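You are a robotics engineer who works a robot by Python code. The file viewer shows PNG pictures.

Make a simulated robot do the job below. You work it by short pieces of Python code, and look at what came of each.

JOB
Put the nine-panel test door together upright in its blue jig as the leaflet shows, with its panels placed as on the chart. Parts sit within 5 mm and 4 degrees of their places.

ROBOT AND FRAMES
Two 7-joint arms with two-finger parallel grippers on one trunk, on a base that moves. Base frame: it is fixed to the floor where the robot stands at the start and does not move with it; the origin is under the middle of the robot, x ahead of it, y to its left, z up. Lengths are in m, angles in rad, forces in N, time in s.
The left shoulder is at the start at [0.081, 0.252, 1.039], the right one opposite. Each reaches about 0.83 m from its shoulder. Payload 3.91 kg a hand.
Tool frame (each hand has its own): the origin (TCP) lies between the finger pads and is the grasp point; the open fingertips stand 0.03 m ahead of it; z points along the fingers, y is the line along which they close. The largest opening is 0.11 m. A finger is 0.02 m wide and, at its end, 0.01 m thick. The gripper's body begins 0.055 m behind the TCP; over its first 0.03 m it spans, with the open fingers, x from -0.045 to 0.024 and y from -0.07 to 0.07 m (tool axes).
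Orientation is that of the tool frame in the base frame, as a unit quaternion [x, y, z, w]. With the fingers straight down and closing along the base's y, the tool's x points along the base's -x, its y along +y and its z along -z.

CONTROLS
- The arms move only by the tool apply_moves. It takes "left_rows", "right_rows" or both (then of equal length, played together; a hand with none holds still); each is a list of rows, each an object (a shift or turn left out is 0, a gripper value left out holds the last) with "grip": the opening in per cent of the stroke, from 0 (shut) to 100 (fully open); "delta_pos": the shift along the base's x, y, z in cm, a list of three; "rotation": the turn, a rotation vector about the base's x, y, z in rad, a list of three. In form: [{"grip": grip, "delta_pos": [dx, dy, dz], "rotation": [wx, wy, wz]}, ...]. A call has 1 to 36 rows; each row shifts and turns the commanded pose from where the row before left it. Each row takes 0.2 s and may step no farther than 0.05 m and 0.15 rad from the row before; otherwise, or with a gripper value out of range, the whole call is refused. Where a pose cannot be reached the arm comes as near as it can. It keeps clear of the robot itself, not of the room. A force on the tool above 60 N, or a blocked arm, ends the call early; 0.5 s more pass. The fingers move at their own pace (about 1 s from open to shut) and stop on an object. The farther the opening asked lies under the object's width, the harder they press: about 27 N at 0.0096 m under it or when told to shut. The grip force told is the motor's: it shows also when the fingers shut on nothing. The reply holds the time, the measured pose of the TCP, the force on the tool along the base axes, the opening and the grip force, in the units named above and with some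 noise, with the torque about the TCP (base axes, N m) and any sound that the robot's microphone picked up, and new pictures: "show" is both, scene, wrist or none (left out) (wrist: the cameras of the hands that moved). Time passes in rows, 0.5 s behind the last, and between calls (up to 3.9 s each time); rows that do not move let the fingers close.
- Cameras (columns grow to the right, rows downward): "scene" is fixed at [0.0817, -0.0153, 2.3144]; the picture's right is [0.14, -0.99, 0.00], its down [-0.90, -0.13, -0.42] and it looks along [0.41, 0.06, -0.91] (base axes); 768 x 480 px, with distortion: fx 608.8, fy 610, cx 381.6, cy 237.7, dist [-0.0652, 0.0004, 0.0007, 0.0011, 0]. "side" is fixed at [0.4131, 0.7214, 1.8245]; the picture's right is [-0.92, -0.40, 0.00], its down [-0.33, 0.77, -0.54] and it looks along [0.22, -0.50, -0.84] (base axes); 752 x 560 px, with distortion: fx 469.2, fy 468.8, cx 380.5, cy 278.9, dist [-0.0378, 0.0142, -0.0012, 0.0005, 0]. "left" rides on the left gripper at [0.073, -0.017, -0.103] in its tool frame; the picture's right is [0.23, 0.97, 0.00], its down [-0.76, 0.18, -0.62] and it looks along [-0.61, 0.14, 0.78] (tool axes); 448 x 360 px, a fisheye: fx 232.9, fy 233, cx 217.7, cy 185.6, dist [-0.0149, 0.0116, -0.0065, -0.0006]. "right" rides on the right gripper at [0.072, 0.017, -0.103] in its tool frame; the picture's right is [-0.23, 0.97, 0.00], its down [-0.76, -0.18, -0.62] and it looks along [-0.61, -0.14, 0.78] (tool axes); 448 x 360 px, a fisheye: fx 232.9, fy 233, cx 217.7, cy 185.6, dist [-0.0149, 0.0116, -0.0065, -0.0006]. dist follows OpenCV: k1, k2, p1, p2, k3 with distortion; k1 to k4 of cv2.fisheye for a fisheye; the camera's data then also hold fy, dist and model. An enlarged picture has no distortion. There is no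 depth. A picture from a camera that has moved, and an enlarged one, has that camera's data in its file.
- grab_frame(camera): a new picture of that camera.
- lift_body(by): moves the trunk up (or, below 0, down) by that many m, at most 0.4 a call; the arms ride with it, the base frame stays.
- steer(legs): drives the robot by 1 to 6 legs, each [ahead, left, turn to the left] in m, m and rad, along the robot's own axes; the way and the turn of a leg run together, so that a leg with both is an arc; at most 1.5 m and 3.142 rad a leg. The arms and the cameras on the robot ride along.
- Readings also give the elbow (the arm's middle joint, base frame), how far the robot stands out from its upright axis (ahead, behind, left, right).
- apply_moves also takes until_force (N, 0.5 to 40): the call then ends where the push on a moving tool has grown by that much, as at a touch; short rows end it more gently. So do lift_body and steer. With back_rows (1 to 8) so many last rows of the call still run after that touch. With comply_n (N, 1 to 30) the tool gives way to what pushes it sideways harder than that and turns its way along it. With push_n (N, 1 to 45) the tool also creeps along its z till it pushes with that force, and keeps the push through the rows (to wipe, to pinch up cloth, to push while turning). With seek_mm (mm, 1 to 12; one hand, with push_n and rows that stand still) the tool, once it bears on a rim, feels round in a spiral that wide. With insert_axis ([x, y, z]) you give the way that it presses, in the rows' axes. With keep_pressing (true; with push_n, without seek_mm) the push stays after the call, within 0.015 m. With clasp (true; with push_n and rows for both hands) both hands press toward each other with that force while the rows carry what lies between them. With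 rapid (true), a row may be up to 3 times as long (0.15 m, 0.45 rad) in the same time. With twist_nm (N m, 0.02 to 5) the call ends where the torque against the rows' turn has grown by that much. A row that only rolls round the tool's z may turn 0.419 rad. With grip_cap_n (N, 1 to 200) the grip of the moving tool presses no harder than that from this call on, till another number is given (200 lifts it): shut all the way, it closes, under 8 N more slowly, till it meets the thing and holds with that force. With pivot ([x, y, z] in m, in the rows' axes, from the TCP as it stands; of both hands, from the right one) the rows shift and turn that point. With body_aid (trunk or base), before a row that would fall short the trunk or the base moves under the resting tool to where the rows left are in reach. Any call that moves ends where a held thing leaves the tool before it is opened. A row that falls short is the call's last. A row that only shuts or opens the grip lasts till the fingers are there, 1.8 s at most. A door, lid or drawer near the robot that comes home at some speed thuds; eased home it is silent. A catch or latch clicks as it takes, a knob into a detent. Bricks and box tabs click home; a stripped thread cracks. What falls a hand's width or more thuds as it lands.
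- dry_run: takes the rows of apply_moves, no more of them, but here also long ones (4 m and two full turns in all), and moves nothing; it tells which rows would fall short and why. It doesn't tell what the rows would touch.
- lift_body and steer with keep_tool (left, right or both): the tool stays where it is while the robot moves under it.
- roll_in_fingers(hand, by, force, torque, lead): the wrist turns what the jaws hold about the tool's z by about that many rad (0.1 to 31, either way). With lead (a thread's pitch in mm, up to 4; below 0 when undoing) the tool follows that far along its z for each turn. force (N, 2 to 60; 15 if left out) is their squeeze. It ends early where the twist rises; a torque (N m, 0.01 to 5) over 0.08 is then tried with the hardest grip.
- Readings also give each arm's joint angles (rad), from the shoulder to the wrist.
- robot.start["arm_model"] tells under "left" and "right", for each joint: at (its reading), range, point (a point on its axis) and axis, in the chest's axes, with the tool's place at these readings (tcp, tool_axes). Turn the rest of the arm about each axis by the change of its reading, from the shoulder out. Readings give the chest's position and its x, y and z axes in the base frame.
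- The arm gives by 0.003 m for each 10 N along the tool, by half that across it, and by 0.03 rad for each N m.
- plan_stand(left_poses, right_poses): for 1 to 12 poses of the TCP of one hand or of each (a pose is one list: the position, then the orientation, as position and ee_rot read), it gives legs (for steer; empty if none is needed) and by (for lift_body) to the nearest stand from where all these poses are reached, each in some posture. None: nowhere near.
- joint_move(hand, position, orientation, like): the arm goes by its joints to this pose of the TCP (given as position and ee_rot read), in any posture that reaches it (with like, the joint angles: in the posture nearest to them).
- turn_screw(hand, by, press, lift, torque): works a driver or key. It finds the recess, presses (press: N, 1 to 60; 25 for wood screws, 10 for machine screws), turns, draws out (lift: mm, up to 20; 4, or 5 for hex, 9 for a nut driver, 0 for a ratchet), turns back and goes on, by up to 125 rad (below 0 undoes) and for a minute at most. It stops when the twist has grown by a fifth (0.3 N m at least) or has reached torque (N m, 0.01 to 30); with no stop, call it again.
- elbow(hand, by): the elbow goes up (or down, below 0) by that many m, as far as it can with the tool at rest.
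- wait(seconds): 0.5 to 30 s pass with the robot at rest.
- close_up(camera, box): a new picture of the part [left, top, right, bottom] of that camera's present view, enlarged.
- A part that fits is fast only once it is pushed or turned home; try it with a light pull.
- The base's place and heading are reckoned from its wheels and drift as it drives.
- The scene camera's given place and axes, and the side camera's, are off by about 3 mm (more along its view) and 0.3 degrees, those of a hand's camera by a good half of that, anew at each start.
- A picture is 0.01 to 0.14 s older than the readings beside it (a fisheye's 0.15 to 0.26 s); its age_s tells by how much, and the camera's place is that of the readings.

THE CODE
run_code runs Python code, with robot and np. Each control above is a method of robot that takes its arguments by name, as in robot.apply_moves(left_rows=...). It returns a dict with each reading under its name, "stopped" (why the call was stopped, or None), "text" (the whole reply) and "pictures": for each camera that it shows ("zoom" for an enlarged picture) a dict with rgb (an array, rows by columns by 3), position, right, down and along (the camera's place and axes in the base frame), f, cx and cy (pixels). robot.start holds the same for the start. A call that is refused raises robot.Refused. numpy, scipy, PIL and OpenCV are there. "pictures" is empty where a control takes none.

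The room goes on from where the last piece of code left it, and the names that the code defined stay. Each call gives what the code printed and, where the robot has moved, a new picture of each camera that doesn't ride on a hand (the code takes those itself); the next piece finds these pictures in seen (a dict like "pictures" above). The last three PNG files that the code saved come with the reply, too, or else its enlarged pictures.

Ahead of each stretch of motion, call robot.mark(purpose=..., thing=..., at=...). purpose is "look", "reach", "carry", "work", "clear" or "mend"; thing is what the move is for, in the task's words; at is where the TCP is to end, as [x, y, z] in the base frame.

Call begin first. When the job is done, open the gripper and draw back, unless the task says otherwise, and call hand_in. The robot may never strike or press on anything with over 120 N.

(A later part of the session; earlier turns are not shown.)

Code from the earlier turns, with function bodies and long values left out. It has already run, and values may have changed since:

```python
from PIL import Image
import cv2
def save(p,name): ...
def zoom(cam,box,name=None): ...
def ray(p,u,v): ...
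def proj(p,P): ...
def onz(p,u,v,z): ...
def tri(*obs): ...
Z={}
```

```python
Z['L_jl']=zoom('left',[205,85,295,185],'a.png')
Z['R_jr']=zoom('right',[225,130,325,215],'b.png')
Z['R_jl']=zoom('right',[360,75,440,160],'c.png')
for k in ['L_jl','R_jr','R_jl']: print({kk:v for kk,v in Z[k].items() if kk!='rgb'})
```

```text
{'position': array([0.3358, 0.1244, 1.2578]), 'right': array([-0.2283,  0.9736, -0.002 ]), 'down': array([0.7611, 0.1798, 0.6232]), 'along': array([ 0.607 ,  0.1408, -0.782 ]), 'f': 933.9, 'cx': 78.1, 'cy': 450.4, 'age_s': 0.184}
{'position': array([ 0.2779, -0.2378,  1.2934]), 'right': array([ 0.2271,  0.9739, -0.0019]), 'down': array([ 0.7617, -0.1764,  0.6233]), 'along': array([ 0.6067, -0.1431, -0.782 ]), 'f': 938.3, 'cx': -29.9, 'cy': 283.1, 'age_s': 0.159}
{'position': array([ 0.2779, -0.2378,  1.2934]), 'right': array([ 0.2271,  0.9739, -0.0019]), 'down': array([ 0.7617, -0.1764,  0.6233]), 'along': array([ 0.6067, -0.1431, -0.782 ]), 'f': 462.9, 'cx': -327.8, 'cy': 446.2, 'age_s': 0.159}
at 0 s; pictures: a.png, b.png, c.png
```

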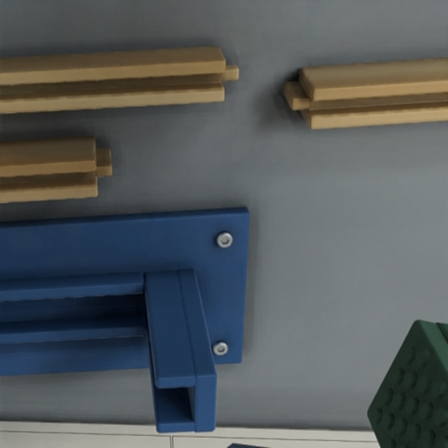

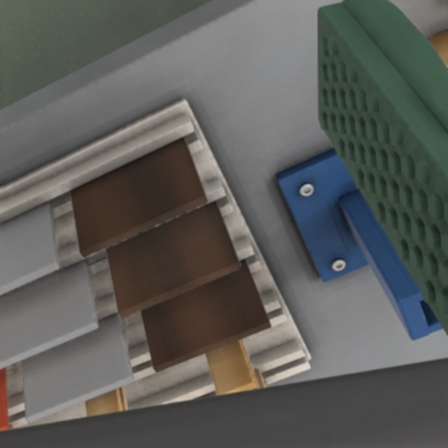

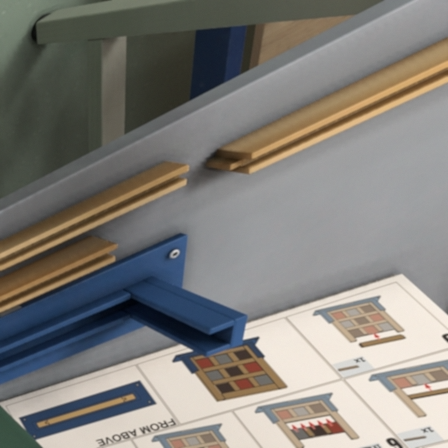

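```python
from scipy.spatial.transform import Rotation as Rot
from scipy.optimize import least_squares
for k in Z:
    Z[k]['cam']={'sc':'scene','sd':'side','L':'left','R':'right'}[k.split('_')[0]]
OBS={
'boltNR':[('sc_jr',483,361),('sd_jr',491,327),('R_jr',306.5,190)],
'boltFR':[('sc_jr',436,126),('sd_jr',214,302),('R_jr',339,265.5)],
'boltNL':[('sd_jl',468.5,449),('L_jl',225,240),('R_jl',174.5,254)],
'boltFL':[('sd_jl',195,419),('L_jl',220.5,349)],
'plNR':[('sc_jr',537,405),('sd_jr',547,300)],
'plFR':[('sc_jr',470,82),('sd_jr',167,267)],
'postR_of':[('sc_jr',416,50),('sd_jr',293,85)],
'postR_on':[('sc_jr',442,162),('sd_jr',439,96)],
'postL_on':[('sd_jl',420,192),('L_jl',216,377)],
'postL_of':[('sd_jl',276,179),('L_jl',216,431)],
'r1_Rf':[('sc_r12',558,97),('sd_r12',250,125)],
'r1_Rn':[('sc_r12',570,166),('sd_r12',340,132)],
'r2_Rf':[('sc_r12',336,311),('sd_r12',429,406)],
'r2_Rn':[('sc_r12',347,383),('sd_r12',520,414)],
'r2_Lf':[('sc_r3r',528,236),('sd_r12l',365,336),('L_jl',224,101)],
'r3_Rf':[('sc_r3r',324,194),('sd_r12l',304,477),('L_jl',310,129)],
'r3_Rn':[('sc_r3r',331,277),('sd_r12l',390,485)],
'r4_Fl':[('sc_r4f',220,153),('sd_r4f',189,346)],
'r4_Fr':[('sc_r4f',303,140),('sd_r4f',210,224)],
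'stL_lf':[('sc_st',77,170),('sd_st',188,469)],
'stL_ln':[('sc_st',93,250),('sd_st',280,475)],
'stL_rf':[('sc_st',250,146),('sd_st',221,351)],
'stL_rn':[('sc_st',266,223),('sd_st',312,358)],
'stR_lf':[('sc_st',519,110),('sd_st',277,174)],
'stR_ln':[('sc_st',535,190),('sd_st',366,181)],
'stR_rf':[('sc_st',691,86),('sd_st',306,65)],
'stR_rn':[('sc_st',710,165),('sd_st',393,71)],
'm_a1':[('sc_m1',264,127),('sd_m',275,322)],
'm_a2':[('sc_m1',598,78),('sd_m',301,177)],
'm_a3':[('sc_m2',444,98),('sd_m',325,44)],
'm_b1':[('sc_m1',308,305),('sd_m',395,331)],
'm_b2':[('sc_m1',646,256),('sd_m',416,186)],
'm_b3':[('sc_m2',496,273),('sd_m',435,52)],
'c1_r':[('sc_p2',570,304),('sd_p',482,46)],
'c2_r':[('sc_p2',532,178),('sd_p',380,38)],
'c3_r':[('sc_p2',493,56),('sd_p',280,30)],
'c1_l':[('sc_p2',378,333),('sd_p',477,149)],
'w1_l':[('sc_p1',234,343),('sd_p',464,413),('R_jr',207,203)],
'w2_l':[('sc_p1',204,214),('sd_p',350,404),('R_jr',240,265)],
'w3_l':[('sc_p1',175,89),('sd_p',238,394),('R_jr',269,324)],
'w1_r':[('sc_p1',430,314),('sd_p',469,298),('R_jr',82,252)],
'w2_r':[('sc_p1',398,186),('sd_p',360,289),('R_jr',121,313)],
'w3_r':[('sc_p1',366,61),('sd_p',252,281),('R_jr',155,369)],
'rack_nl':[('sc_p1',194,448),('sd_p',478,540),('R_jr',186,101)],
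}
CAMS=['scene','side','left','right']
CORR={c:np.zeros(6) for c in CAMS}
def corr(p,c=None):
    # correction in the camera's own axes: shift, turn
    if c is None: c=CORR[p['cam']]
    R=np.array([p['right'],p['down'],p['along']]).T
    U,_,Vt=np.linalg.svd(R); R=U@Vt
    R2=R@Rot.from_rotvec(c[3:]).as_matrix()
    q=dict(p); q['position']=np.array(p['position'])+R@c[:3]; q['right'],q['down'],q['along']=R2.T
    return q
names=list(OBS)
X0=np.array([tri(*[(Z[k],u,v) for k,u,v in OBS[n]])[0] for n in names])
def res(x):
    cs=dict(zip(CAMS,x[:24].reshape(4,6))); X=x[24:].reshape(-1,3); out=[]
    ZZ={k:corr(Z[k],cs[Z[k]['cam']]) for k in Z}
    for n,P in zip(names,X):
        for k,u,v in OBS[n]:
            p=ZZ[k]; d=np.linalg.norm(P-p['position'])
            out+=list((proj(p,P)[0]-[u,v])*d/p['f']/0.0005)
    for c in CAMS:
        s=1 if c in('scene','side') else 0.6
        out+=list(cs[c][:3]/(np.array([.002,.002,.004])*s))+list(cs[c][3:]/(0.0035*s))
    return np.array(out)
s=least_squares(res,np.r_[np.zeros(24),X0.ravel()],loss='soft_l1',x_scale=0.001)
CORR=dict(zip(CAMS,s.x[:24].reshape(4,6))); print(CORR)
PT=dict(zip(names,s.x[24:].reshape(-1,3)))
for n in names: print(n,PT[n],tri(*[(corr(Z[k]),u,v) for k,u,v in OBS[n]])[1])
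```

```text
{'scene': array([ 0.0009, -0.0003, -0.0032,  0.0044, -0.0007,  0.0003]), 'side': array([ 0.0005,  0.001 ,  0.0025, -0.0002,  0.0005, -0.0049]), 'left': array([-0.0004,  0.0002,  0.0004, -0.0001, -0.0003, -0.0001]), 'right': array([ 0.0006, -0.0002, -0.0008,  0.0004, -0.0008,  0.001 ])}
boltNR [ 0.657  -0.099   0.7705] [0.0, 0.1, 0.0]
boltFR [ 0.7259 -0.0778  0.7707] [0.7, 0.4, 0.5]
boltNL [0.5473 0.2578 0.7706] [0.1, 0.1, 0.1]
boltFL [0.6168 0.2786 0.7704] [0.3, 0.3]
plNR [ 0.6474 -0.1155  0.7677] [0.2, 0.2]
plFR [ 0.7431 -0.0873  0.7654] [0.2, 0.2]
postR_of [ 0.7032 -0.067   0.8759] [0.2, 0.2]
postR_on [ 0.6701 -0.077   0.8774] [0.8, 0.8]
postL_on [0.5701 0.2472 0.8789] [0.2, 0.2]
postL_of [0.6032 0.258  0.8777] [0.5, 0.5]
r1_Rf [ 0.6016 -0.0544  0.7918] [0.4, 0.4]
r1_Rn [ 0.5824 -0.0593  0.7939] [0.1, 0.1]
r2_Rf [ 0.5401 -0.0049  0.7818] [0.2, 0.2]
r2_Rn [ 0.5211 -0.01    0.7834] [0.0, 0.0]
r2_Lf [0.4707 0.2296 0.782 ] [0.1, 0.2, 0.1]
r3_Rf [0.4711 0.2735 0.7922] [0.1, 0.1, 0.1]
r3_Rn [0.4525 0.268  0.7939] [0.3, 0.3]
r4_Fl [0.6893 0.6445 0.7821] [0.4, 0.4]
r4_Fr [0.6958 0.6261 0.7821] [0.0, 0.0]
stL_lf [0.8856 0.0963 1.08  ] [0.1, 0.1]
stL_ln [0.8671 0.0905 1.0804] [0.1, 0.1]
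stL_rf [0.8966 0.0627 1.0796] [0.1, 0.1]
stL_rn [0.8781 0.0571 1.0801] [0.2, 0.2]
stR_lf [0.9121 0.01   1.0798] [0.1, 0.1]
stR_ln [0.8932 0.0046 1.0804] [0.2, 0.2]
stR_rf [ 0.9232 -0.0238  1.0795] [0.1, 0.1]
stR_rn [ 0.9046 -0.0295  1.0798] [0.0, 0.0]
m_a1 [ 0.8191 -0.1465  0.8504] [0.2, 0.2]
m_a2 [ 0.8469 -0.2378  0.8509] [0.0, 0.0]
m_a3 [ 0.8749 -0.329   0.8504] [0.4, 0.4]
m_b1 [ 0.7661 -0.1628  0.8513] [0.3, 0.3]
m_b2 [ 0.794  -0.254   0.8511] [0.3, 0.3]
m_b3 [ 0.8223 -0.345   0.8508] [0.0, 0.0]
c1_r [ 0.6765 -0.4322  0.8431] [0.2, 0.2]
c2_r [ 0.7298 -0.4167  0.8423] [0.2, 0.2]
c3_r [ 0.782  -0.3999  0.843 ] [0.3, 0.3]
c1_l [ 0.6532 -0.3562  0.8418] [0.7, 0.7]
w1_l [ 0.5968 -0.1736  0.8451] [0.9, 0.6, 1.5]
w2_l [ 0.6499 -0.1577  0.8434] [0.5, 0.3, 0.3]
w3_l [ 0.7029 -0.1421  0.8426] [0.9, 0.5, 0.6]
w1_r [ 0.6201 -0.2497  0.8429] [0.2, 0.6, 0.8]
w2_r [ 0.6728 -0.2335  0.8428] [0.5, 0.4, 0.8]
w3_r [ 0.7257 -0.2174  0.8425] [0.3, 0.3, 0.2]
rack_nl [ 0.5773 -0.1694  0.7629] [0.3, 0.4, 0.5]
at 0 s; pictures: none, as the robot has not moved
```

```python
JA=np.arctan2(0.1097+0.1091,0.3568+0.3564); JC=np.mean([PT[k] for k in['boltNR','boltFR','boltNL','boltFL']],0); JC[2]=0
def RJ(): return Rot.from_euler('z',JA).as_matrix()
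def toJ(P): return (np.array(P)-JC)@RJ()
def frJ(p): return np.array(p)@RJ().T+JC
print(np.degrees(JA),JC)
for n in names: print(n,np.round(toJ(PT[n])*1000,1))
def onJ(p,u,v,ax,val):
    o,r=ray(corr(p),u,v); o=toJ(o); r=r@RJ(); return o+r*(val-o[ax])/r[ax]
S0=dict(robot.start['pictures']['scene'],cam='scene'); D0=dict(robot.start['pictures']['side'],cam='side')
for nm,o in {'leaf TL':((S0,195,176),(D0,227,380)),'leaf TR':((S0,363,166),(D0,301,207)),'leaf BL':((S0,217,272),(D0,323,436)),'leaf BR':((S0,368,263),(D0,367,279)),'chart TL':((S0,459,130),(D0,285,140)),'chart TR':((S0,531,121),(D0,301,98)),'table NR':((S0,582,322),(D0,465,151)),'table FL':((S0,172,196),(D0,194,481))}.items():
    X,e=tri(*[(corr(p),u,v) for p,u,v in o]); print(nm,np.round(toJ(X)*1000),e)
print('wall/table',onJ(Z['sd_p'],300,103,2,0.758),onJ(Z['sd_p'],300,130,2,0.758),onJ(Z['sc_m2'],640,210,2,0.758),onJ(Z['sc_m2'],620,210,2,0.758))
print('robot origin in J',toJ([0,0,0]))
zoom('side',[300,110,480,190],'a.png');zoom('scene',[500,130,640,340],'b.png')
```

```text
17.055296829070944 [0.6367 0.0899 0.    ]
boltNR [ -36.1 -186.5  770.5]
boltFR [  36.1 -186.5  770.7]
boltNL [-36.3 186.8 770.6]
boltFL [ 36.3 186.3 770.4]
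plNR [ -50.1 -199.4  767.7]
plFR [  49.8 -200.6  765.4]
postR_of [  17.5 -169.5  875.9]
postR_on [ -17.1 -169.4  877.4]
postL_on [-17.6 169.9 878.9]
postL_of [ 17.3 170.5 877.7]
r1_Rf [ -75.9 -127.6  791.8]
r1_Rn [ -95.7 -126.7  793.9]
r2_Rf [-120.2  -62.2  781.8]
r2_Rn [-139.9  -61.5  783.4]
r2_Lf [-117.8  182.3  782. ]
r3_Rf [-104.5  224.1  792.2]
r3_Rn [-123.9  224.3  793.9]
r4_Fl [212.9 514.9 782.1]
r4_Fr [213.7 495.3 782.1]
stL_lf [ 239.8  -66.8 1080. ]
stL_ln [ 220.4  -67.  1080.4]
stL_rf [ 240.4 -102.2 1079.6]
stL_rn [ 221.1 -102.1 1080.1]
stR_lf [ 239.9 -157.2 1079.8]
stR_ln [ 220.2 -156.7 1080.4]
stR_rf [ 240.5 -192.7 1079.5]
stR_rn [ 221.1 -192.7 1079.8]
m_a1 [ 105.  -279.5  850.4]
m_a2 [ 104.8 -374.9  850.9]
m_a3 [ 104.8 -470.3  850.4]
m_b1 [  49.6 -279.5  851.3]
m_b2 [  49.5 -374.9  851.1]
m_b3 [  49.9 -470.2  850.8]
c1_r [-115.1 -510.8  843.1]
c2_r [ -59.6 -511.6  842.3]
c3_r [  -4.8 -510.8  843. ]
c1_l [-115.1 -431.3  841.8]
w1_l [-115.5 -240.2  845.1]
w2_l [ -60.  -240.5  843.4]
w3_l [  -4.8 -241.2  842.6]
w1_r [-115.5 -319.8  842.9]
w2_r [ -60.3 -319.7  842.8]
w3_r [  -5.  -319.9  842.5]
rack_nl [-132.9 -230.4  762.9]
leaf TL [ 278.  401. 1017.] [0.3, 0.3]
leaf TR [ 231.  -16. 1024.] [3.2, 3.2]
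leaf BL [126. 415. 757.] [0.6, 0.6]
leaf BR [ 82.  -2. 769.] [0.6, 0.6]
chart TL [ 339. -290.  969.] [0.5, 0.5]
chart TR [ 343. -492.  957.] [3.6, 3.6]
table NR [-172. -542.  759.] [1.6, 1.6]
table FL [388. 541. 752.] [3.0, 3.0]
wall/table [-0.0193 -0.5512  0.758 ] [-0.0209 -0.5285  0.758 ] [ 0.1019 -0.5517  0.758 ] [ 0.1029 -0.5458  0.758 ]
robot origin in J [-0.6351  0.1008  0.    ]
at 0 s; pictures: a.png, b.png
```

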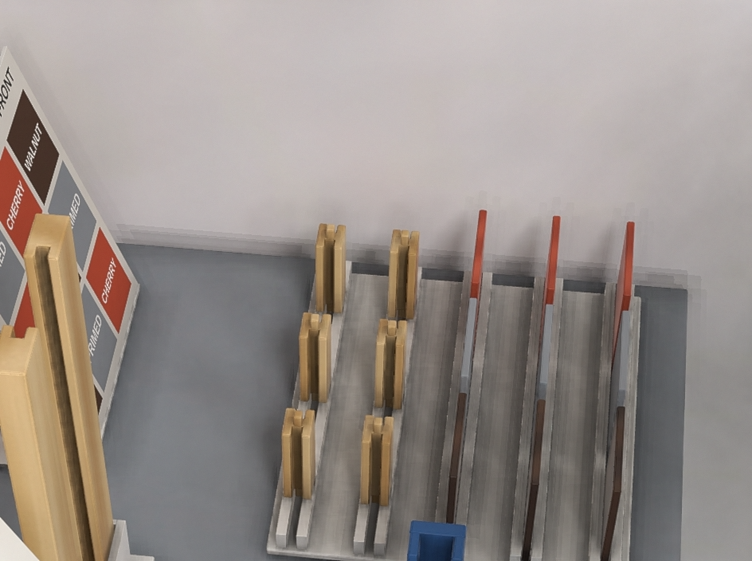

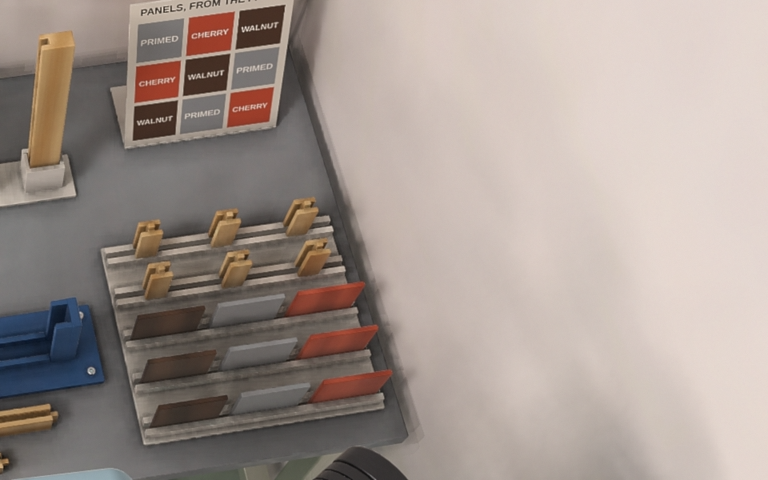

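```python
print('floor/wall side',onJ(D0,465,279,2,0),onJ(D0,486,281,2,0),onJ(D0,590,288,2,0))
print('floor/wall scene',onJ(S0,545,470,2,0),onJ(S0,535,420,2,0))
for z in(0.9,1.0,1.1,1.2): print(z,onJ(S0,560,70,2,z),onJ(D0,281,60,2,z))
print('table front edge',onJ(D0,463,250,2,.758),onJ(D0,455,510,2,.758))
def toolR(tilt=0,side=1):
    # fingers down, closing along n; side=+1: camera (+x tool) toward +u ; tilt>0: wrist leans toward +u
    z=np.array([0,0,-1.]); x=np.array([0,side*1.,0]); y=np.cross(z,x)
    R=np.array([x,y,z]).T
    return RJ()@Rot.from_euler('x',-tilt).as_matrix()@R
def pose(pj,tilt=0,side=1): return list(frJ(pj))+list(Rot.from_matrix(toolR(tilt,side)).as_quat())
for sd in(1,-1):
  r=robot.plan_stand(right_poses=[pose([0.23,-0.085,1.05],0,sd),pose([0.23,-0.175,1.12],0,sd),pose([0,0.14,1.2],0,sd),pose([0.105,-0.47,0.83],0,sd),pose([-0.115,-0.47,0.83],0,sd),pose([0,0.08,0.85],0,sd)],left_poses=[pose([-0.11,0.34,0.8],0,sd),pose([0,0,1.12],0,sd),pose([0,0,0.8],0,sd)])
  print(r['text'])
zoom('side',[440,230,752,500],'a.png')
```

```text
floor/wall side [-0.2867 -0.546   0.    ] [-0.3835 -0.5464  0.    ] [-0.8613 -0.564   0.    ]
floor/wall scene [-0.4978 -0.5433  0.    ] [-0.3202 -0.5519  0.    ]
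0.9 [ 0.5517 -0.6526  0.9   ] [ 0.4739 -0.7591  0.9   ]
1.0 [ 0.4731 -0.6022  1.    ] [ 0.4193 -0.6042  1.    ]
1.1 [ 0.3944 -0.5519  1.1   ] [ 0.3648 -0.4493  1.1   ]
1.2 [ 0.3158 -0.5015  1.2   ] [ 0.3102 -0.2944  1.2   ]
table front edge [-0.1721 -0.1377  0.758 ] [-0.1711  0.5327  0.758 ]
legs: [[0.375, 0.075, 0.0], [0.0, 0.0, 0.262]]
by: 0.2
legs: [[0.375, 0.075, 0.0], [0.0, 0.0, 0.262]]
by: 0.2
at 0 s; pictures: scene, side, a.png
```

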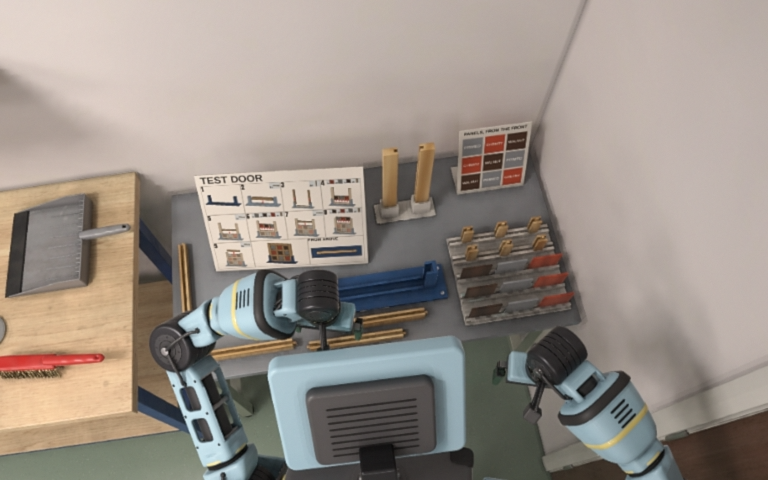

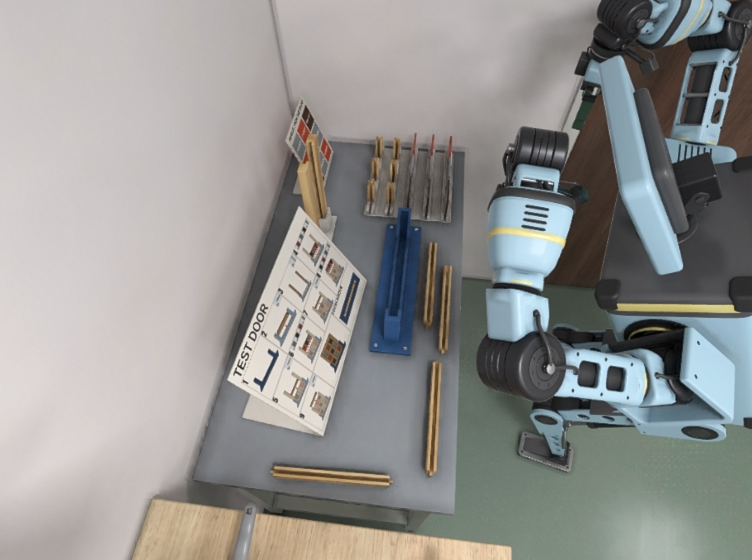

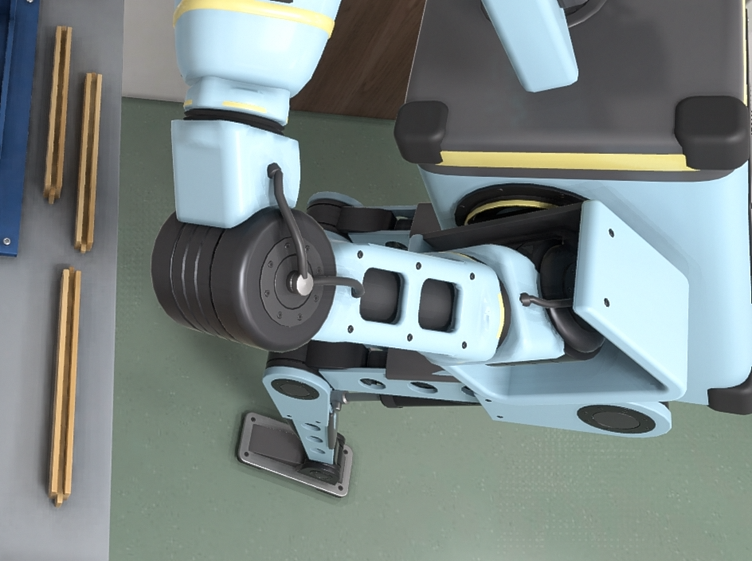

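```python
def ortho(p,ax,val,r1,r2,sc=8,grid=5,cor=True,gam=1.0):
    # mm. ax=2: plane z=val, columns: u from r1[1] (left) down to r1[0], rows: n from r2[1] (top) to r2[0]; ax=0: plane n=val, columns u, rows z; ax=1: plane u=val, columns n, rows z
    q=corr(p) if cor else p
    a=r1[1]-(np.arange(int((r1[1]-r1[0])*sc))+.5)/sc; b=r2[1]-(np.arange(int((r2[1]-r2[0])*sc))+.5)/sc
    A,B=np.meshgrid(a,b); V=np.full(A.shape,float(val))
    P={2:np.stack([B,A,V],-1),0:np.stack([V,A,B],-1),1:np.stack([A,V,B],-1)}[ax].reshape(-1,3)/1000
    W=(frJ if p['cam'] in('scene','side') or 'frK' not in globals() else frK)(P)
    uv=proj(q,W).reshape(A.shape+(2,)).astype(np.float32)
    im=cv2.remap(np.asarray(p['rgb']).astype(np.uint8),uv[...,0],uv[...,1],cv2.INTER_CUBIC)
    if gam!=1: im=(255*(im/255.)**gam).astype(np.uint8)
    im=np.ascontiguousarray(im)
    for g in np.arange(np.ceil(r1[0]/grid)*grid,r1[1],grid):
        x=int(round((r1[1]-g)*sc-.5))
        for h in np.arange(np.ceil(r2[0]/grid)*grid,r2[1],grid):
            y=int(round((r2[1]-h)*sc-.5)); cv2.circle(im,(x,y),1,(0,255,0),-1)
        if g%(2*grid)==0: cv2.putText(im,'%d'%g,(x-12,11),0,0.38,(255,255,0),1)
    for h in np.arange(np.ceil(r2[0]/grid)*grid,r2[1],grid):
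        if h%(2*grid)==0: cv2.putText(im,'%d'%h,(1,int((r2[1]-h)*sc)+4),0,0.38,(255,255,0),1)
    return im
def sheet(ims,name,cols=None):
    cols=cols or len(ims); rows=[]
    for i in range(0,len(ims),cols):
        h=max(m.shape[0] for m in ims[i:i+cols]); rows.append(np.hstack([np.pad(np.asarray(m).astype(np.uint8),((0,h-m.shape[0]),(0,4),(0,0))) for m in ims[i:i+cols]]))
    w=max(r.shape[1] for r in rows); Image.fromarray(np.vstack([np.pad(r,((0,4),(0,w-r.shape[1]),(0,0))) for r in rows])).save(name)
sheet([ortho(Z['sc_jr'],2,877.5,(-180,-130),(-25,25),10,gam=.7),ortho(Z['sd_jr'],2,877.5,(-180,-130),(-25,25),10,gam=.7),ortho(Z['sd_jl'],2,877.5,(130,180),(-25,25),10,gam=.7),ortho(Z['L_jl'],2,877.5,(130,180),(-25,25),10,gam=.6)],'a.png',2)
sheet([ortho(Z['sc_jr'],2,779,(-150,-100),(-25,25),10,gam=.7),ortho(Z['sd_jr'],2,779,(-150,-100),(-25,25),10,gam=.7),ortho(Z['sc_jr'],0,-17.5,(-180,-110),(755,885),6,gam=.7),ortho(Z['L_jl'],0,-17.5,(110,180),(755,885),6,gam=.6)],'b.png',2)
sheet([ortho(Z['sc_st'],2,1080,(-205,-55),(210,250),7),ortho(Z['sd_st'],2,1080,(-205,-55),(210,250),7),ortho(Z['sc_m1'],2,842,(-395,-260),(90,120),8),ortho(Z['sc_m1'],0,95,(-395,-260),(765,855),4)],'c.png',1)
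```

```text
at 0 s; pictures: a.png, b.png, c.png
```

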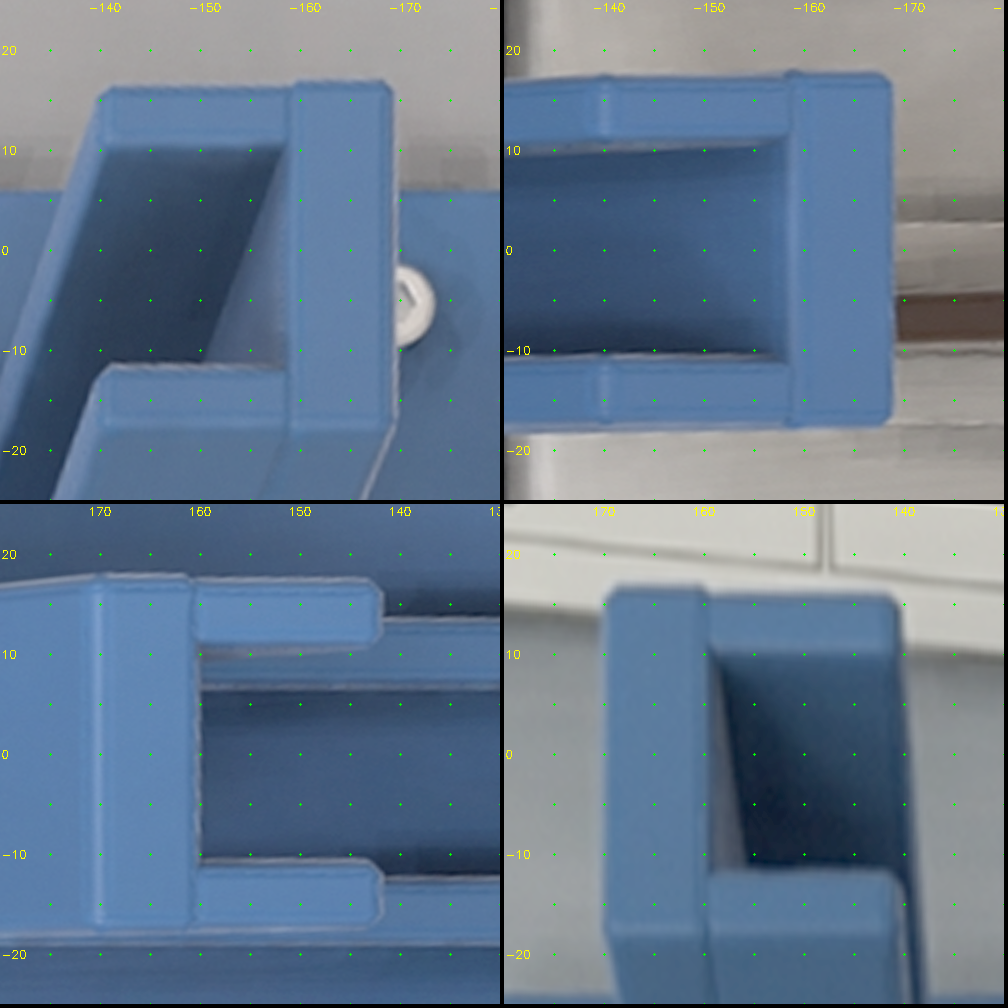

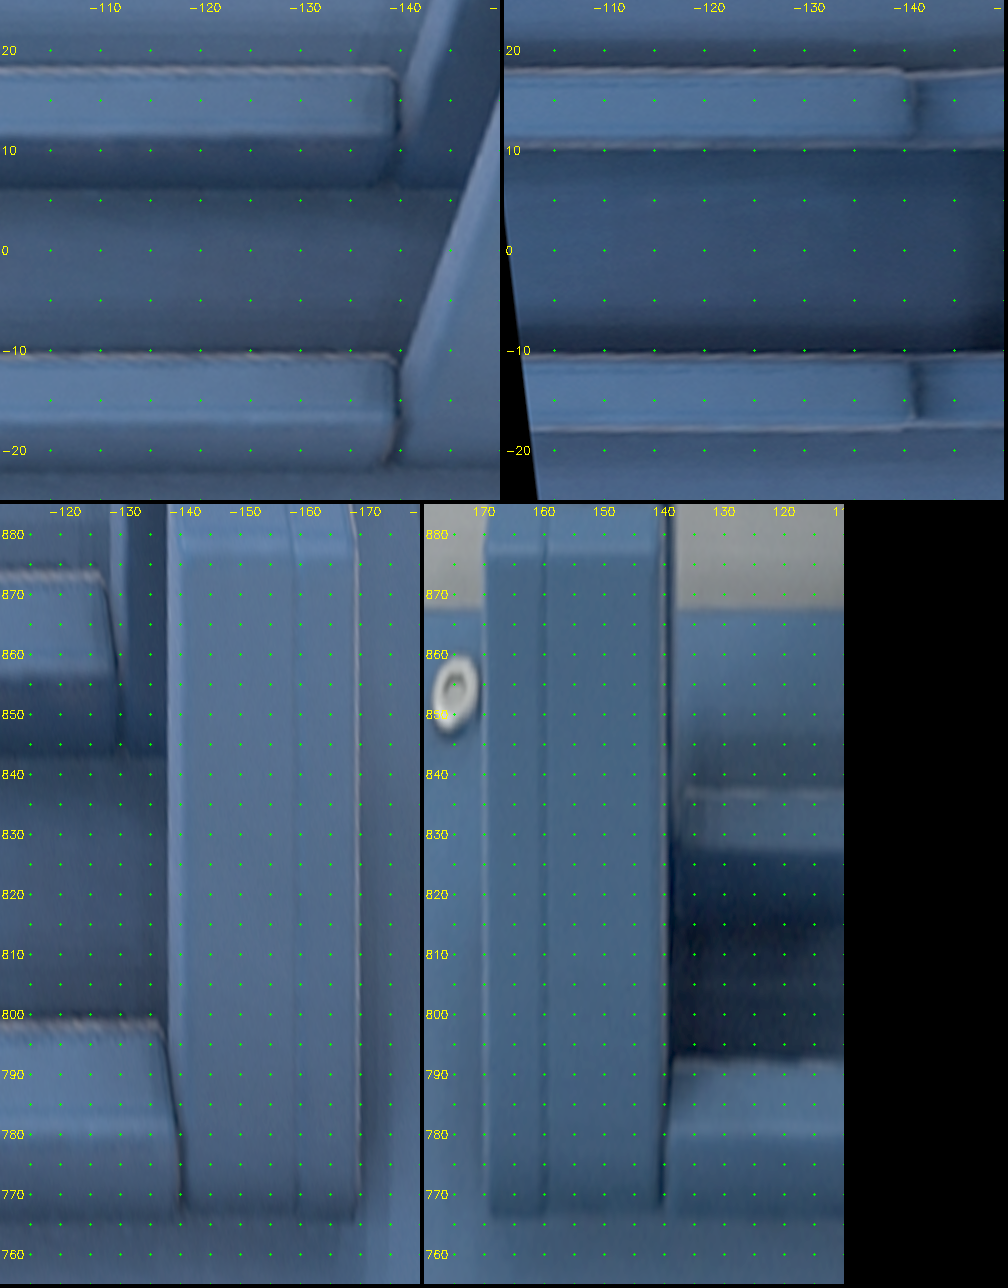

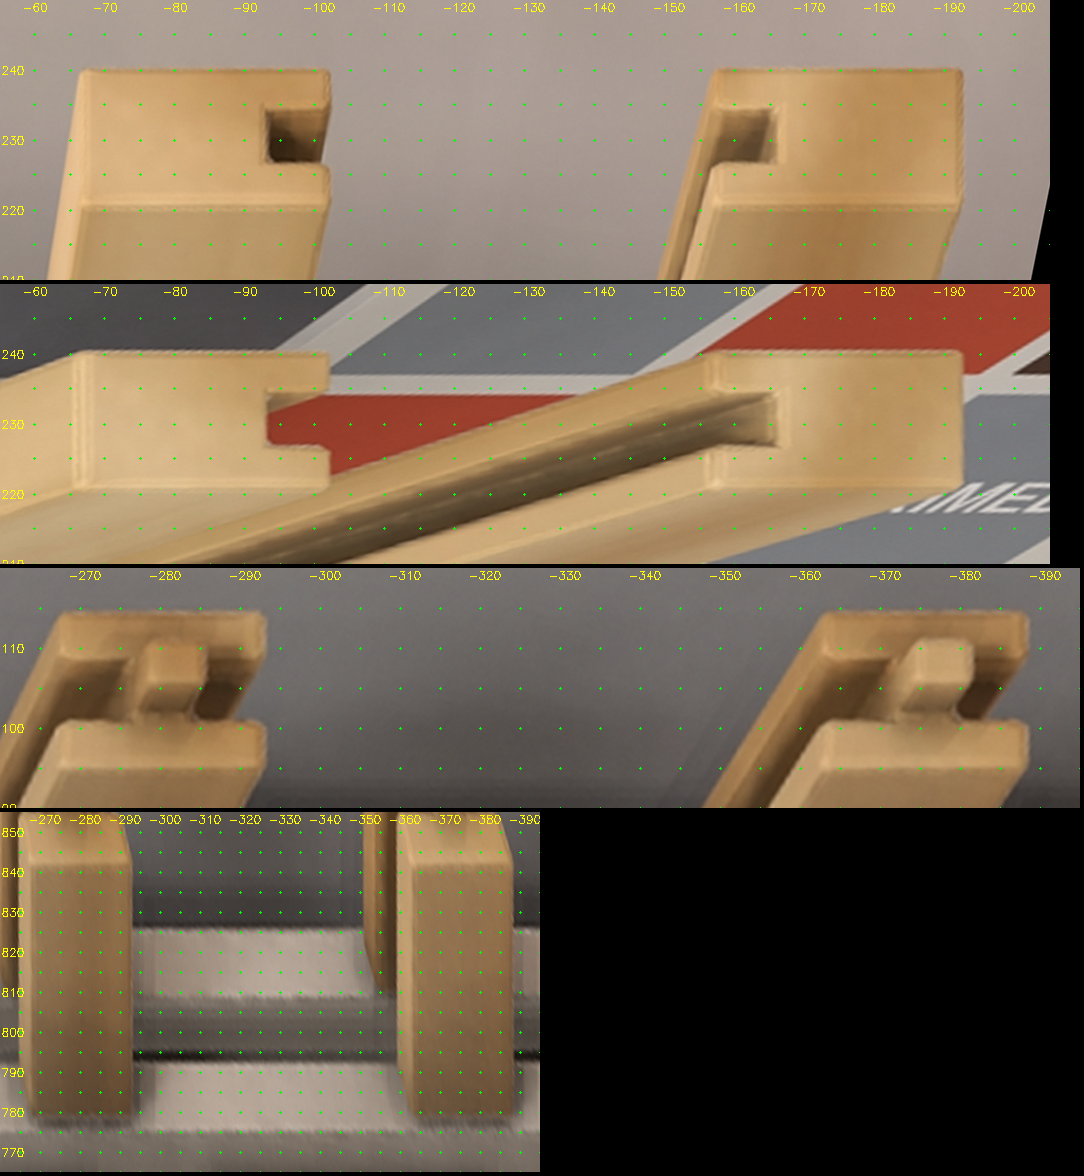

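```python
sheet([ortho(Z['sc_r12'],2,793,(-145,-95),(-105,-65),9),ortho(Z['sd_r12'],2,793,(-145,-95),(-105,-65),9),ortho(Z['sd_r12l'],2,793,(95,145),(-105,-65),9),ortho(Z['L_jl'],2,793,(95,145),(-105,-65),9),ortho(Z['sc_r12'],0,-96,(-145,-95),(750,800),7),ortho(Z['sc_r12'],0,-140,(-80,-30),(750,800),7)],'a.png',2)
sheet([ortho(Z['sc_r12'],2,783,(-80,-30),(-150,-110),9),ortho(Z['sd_r12'],2,783,(-80,-30),(-150,-110),9),ortho(Z['sd_r12l'],2,783,(150,200),(-150,-110),9),ortho(Z['sc_r3r'],2,783,(150,200),(-150,-110),9),ortho(Z['sd_r3l'],2,793,(440,490),(-135,-95),9),ortho(Z['sd_r12l'],2,793,(205,255),(-135,-95),9)],'b.png',2)
Z['sd_p1']=dict(zoom('side',[405,128,465,175]),cam='side');Z['sd_p2']=dict(zoom('side',[405,170,465,217]),cam='side')
sheet([ortho(Z['sc_p2'],2,843,(-520,-325),(-130,10),5),ortho(Z['sd_p1'],2,843,(-520,-420),(-70,-50),9),ortho(Z['sd_r4n'],2,783,(485,525),(-50,-20),7),ortho(Z['sd_r4f'],2,783,(485,525),(195,225),7)],'c.png',1)
```

```text
at 0 s; pictures: a.png, b.png, c.png
```

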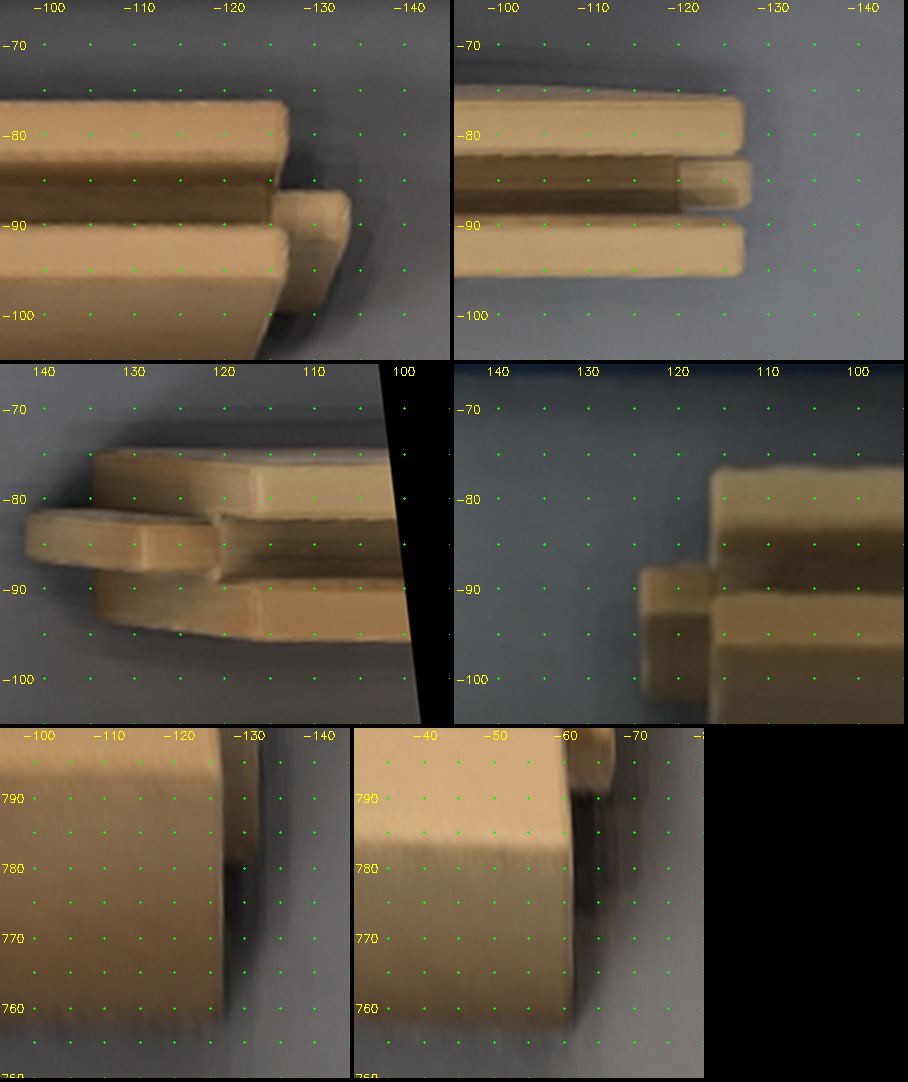

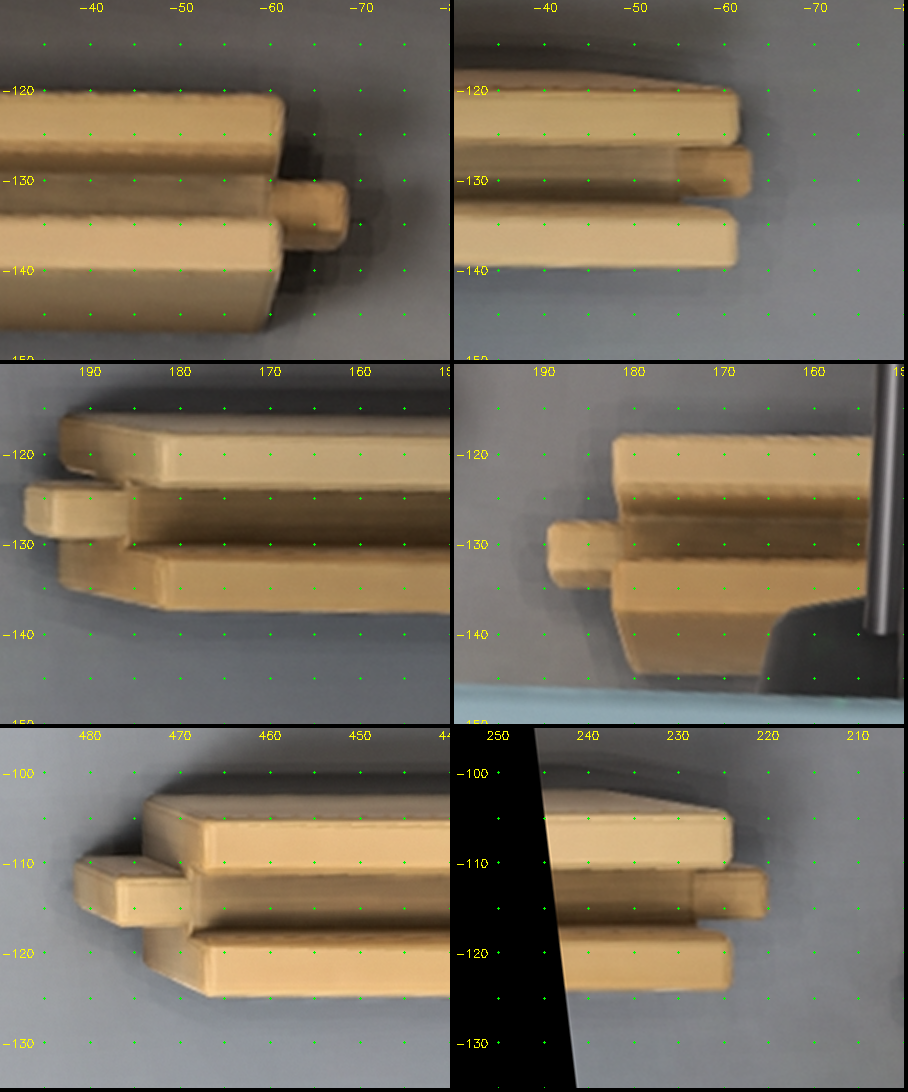

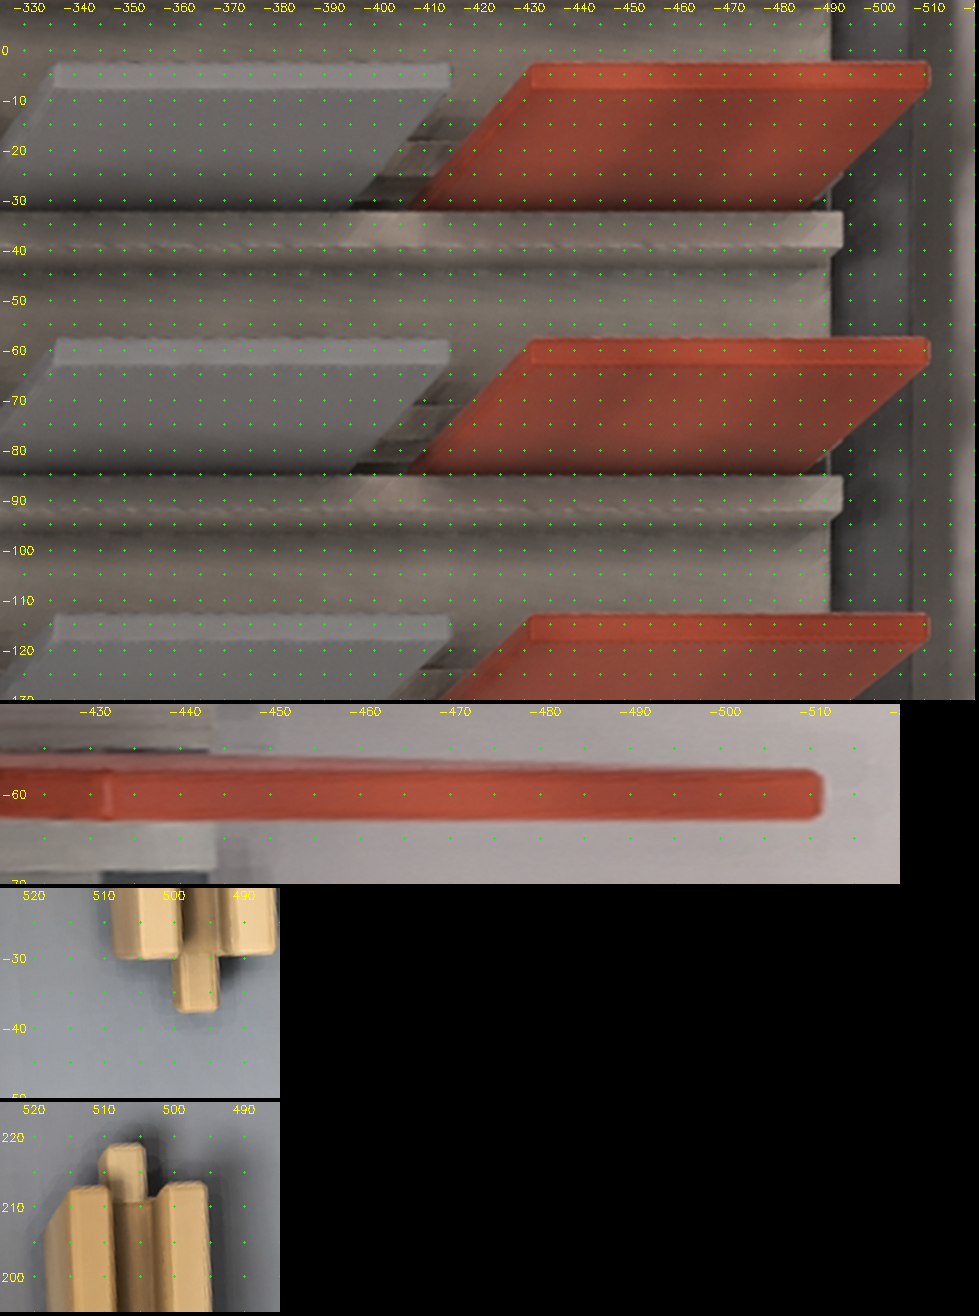

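```python
Z['sc_s']=dict(zoom('scene',[350,135,480,225]),cam='scene')
Z['sd_s']=dict(zoom('side',[260,125,400,240]),cam='side')
sheet([ortho(Z['sc_s'],0,220.5,(-215,-45),(750,1095),2.6,10),ortho(Z['sd_s'],1,-156.8,(200,260),(750,1095),2.6,10)],'a.png')
p=dict(zoom('scene',[480,320,620,440],'b.png'),cam='scene'); Z['sc_rh']=p
p=dict(zoom('side',[555,0,695,140],'c.png'),cam='side'); Z['sd_rh']=p
print(robot.dry_run(right_rows=[{'delta_pos':[10,0,-10]},{'delta_pos':[30,0,-20]}]))
```

```text
{'stopped': None, 'text': 'right hand would fall short: row 2 (row 2: joint 2 at its end (1 is at the shoulder); short by 0.145 m and 0.0 rad; no clear posture reaches the last pose from here; it does with the base 0.1 m ahead and 0.0 to the left; it does with the tool turned by [0.0, -0.524, 0.0] rad about the base axes; with body_aid the robot looks for a place from which the rows are in reach)', 'right hand would fall short': 'row 2 (row 2: joint 2 at its end (1 is at the shoulder); short by 0.145 m and 0.0 rad; no clear posture reaches the last pose from here; it does with the base 0.1 m ahead and 0.0 to the left; it does with the tool turned by [0.0, -0.524, 0.0] rad about the base axes; with body_aid the robot looks for a place from which the rows are in reach)', 'pictures': {}}
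at 0 s; pictures: scene, side, a.png, b.png, c.png
```

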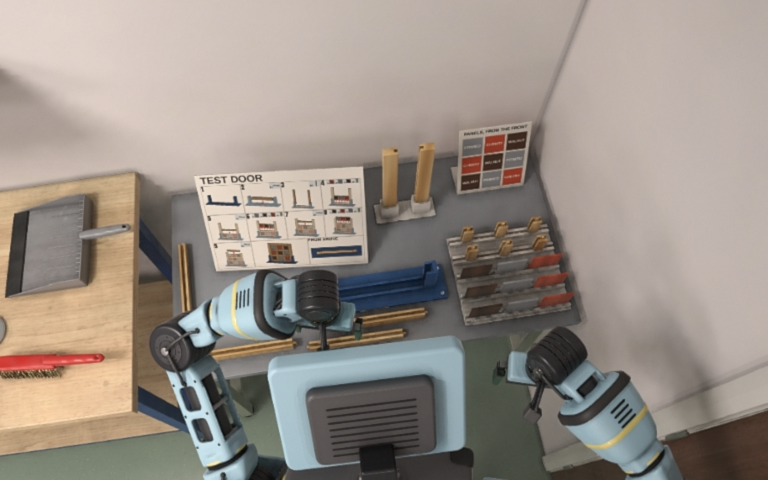

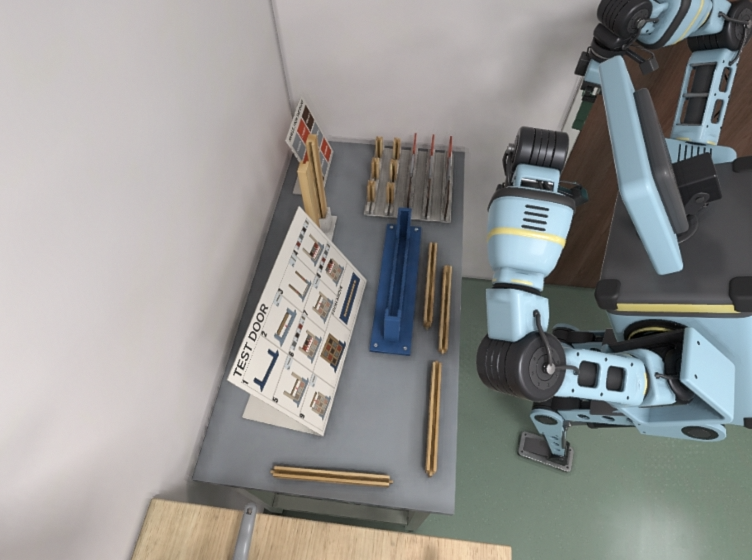

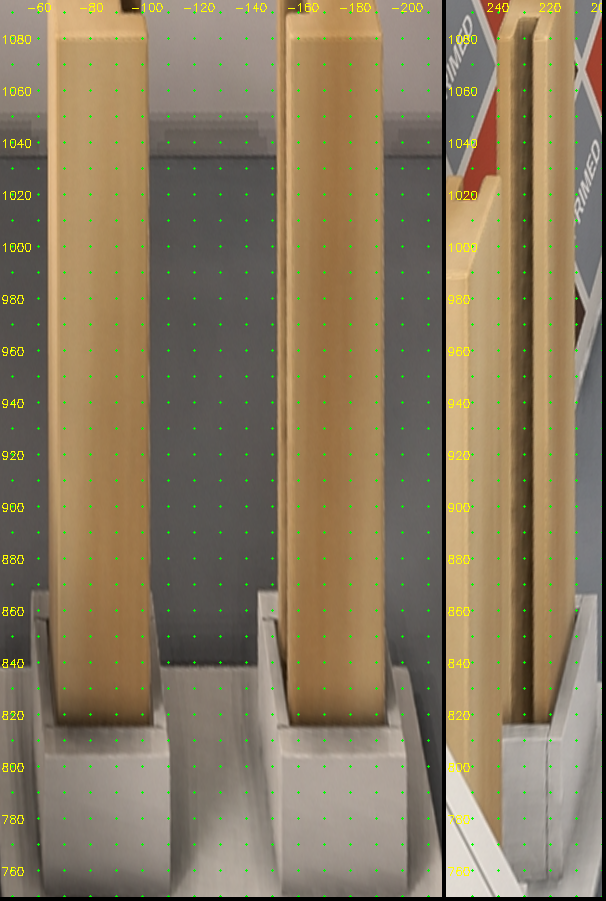

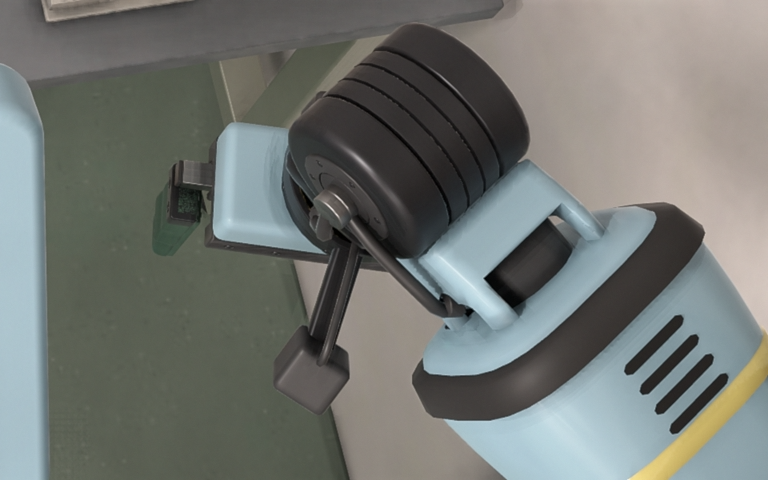

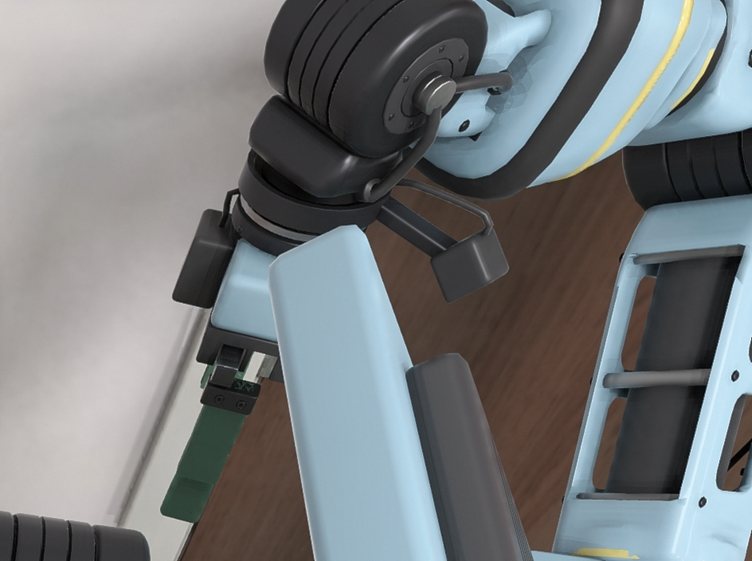

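```python
robot.mark(purpose='reach',thing='bottom rail (take up the working stand)',at=[0.408,0.14,1.355])
ST=robot.lift_body(by=0.2); print(ST['text'])
```

```text
time_s: 3.0
left_position: [0.4112, 0.1413, 1.3529]
left_ee_rot: [0.0, 1.0, 0.0, -0.002]
left_wrist_force: [0.4, 0.2, -0.6]
left_wrist_torque: [0.03, 0.03, -0.02]
left_gripper_width: 0.1099
left_grip_force: 0.0
left_joint angles: [2.26, 0.49, -1.361, 1.52, 2.033, -2.009, 1.185]
left_elbow: [0.2807, 0.3814, 1.399]
right_position: [0.3515, -0.2552, 1.3872]
right_ee_rot: [0.0, 1.0, 0.0, -0.001]
right_wrist_force: [0.1, 0.3, -0.5]
right_wrist_torque: [-0.03, 0.0, 0.0]
right_gripper_width: 0.1099
right_grip_force: 0.0
right_joint angles: [-0.101, 2.482, 0.836, 1.688, -0.66, 1.728, -2.419]
right_elbow: [0.1143, -0.4395, 1.5058]
trunk travel left (down, up): [-0.5, 0.014]
robot x, y, heading: [0.0002, -0.0001, -0.0]
stands out: [0.46, 0.28, 0.456, 0.52]
chest position: [-0.0029, 0.0002, 1.2507]
chest axes: [[0.9823, 0.0, -0.1874], [0.0, 1.0, 0.0], [0.1874, 0.0, 0.9823]]
at 3 s; pictures: scene, side
```

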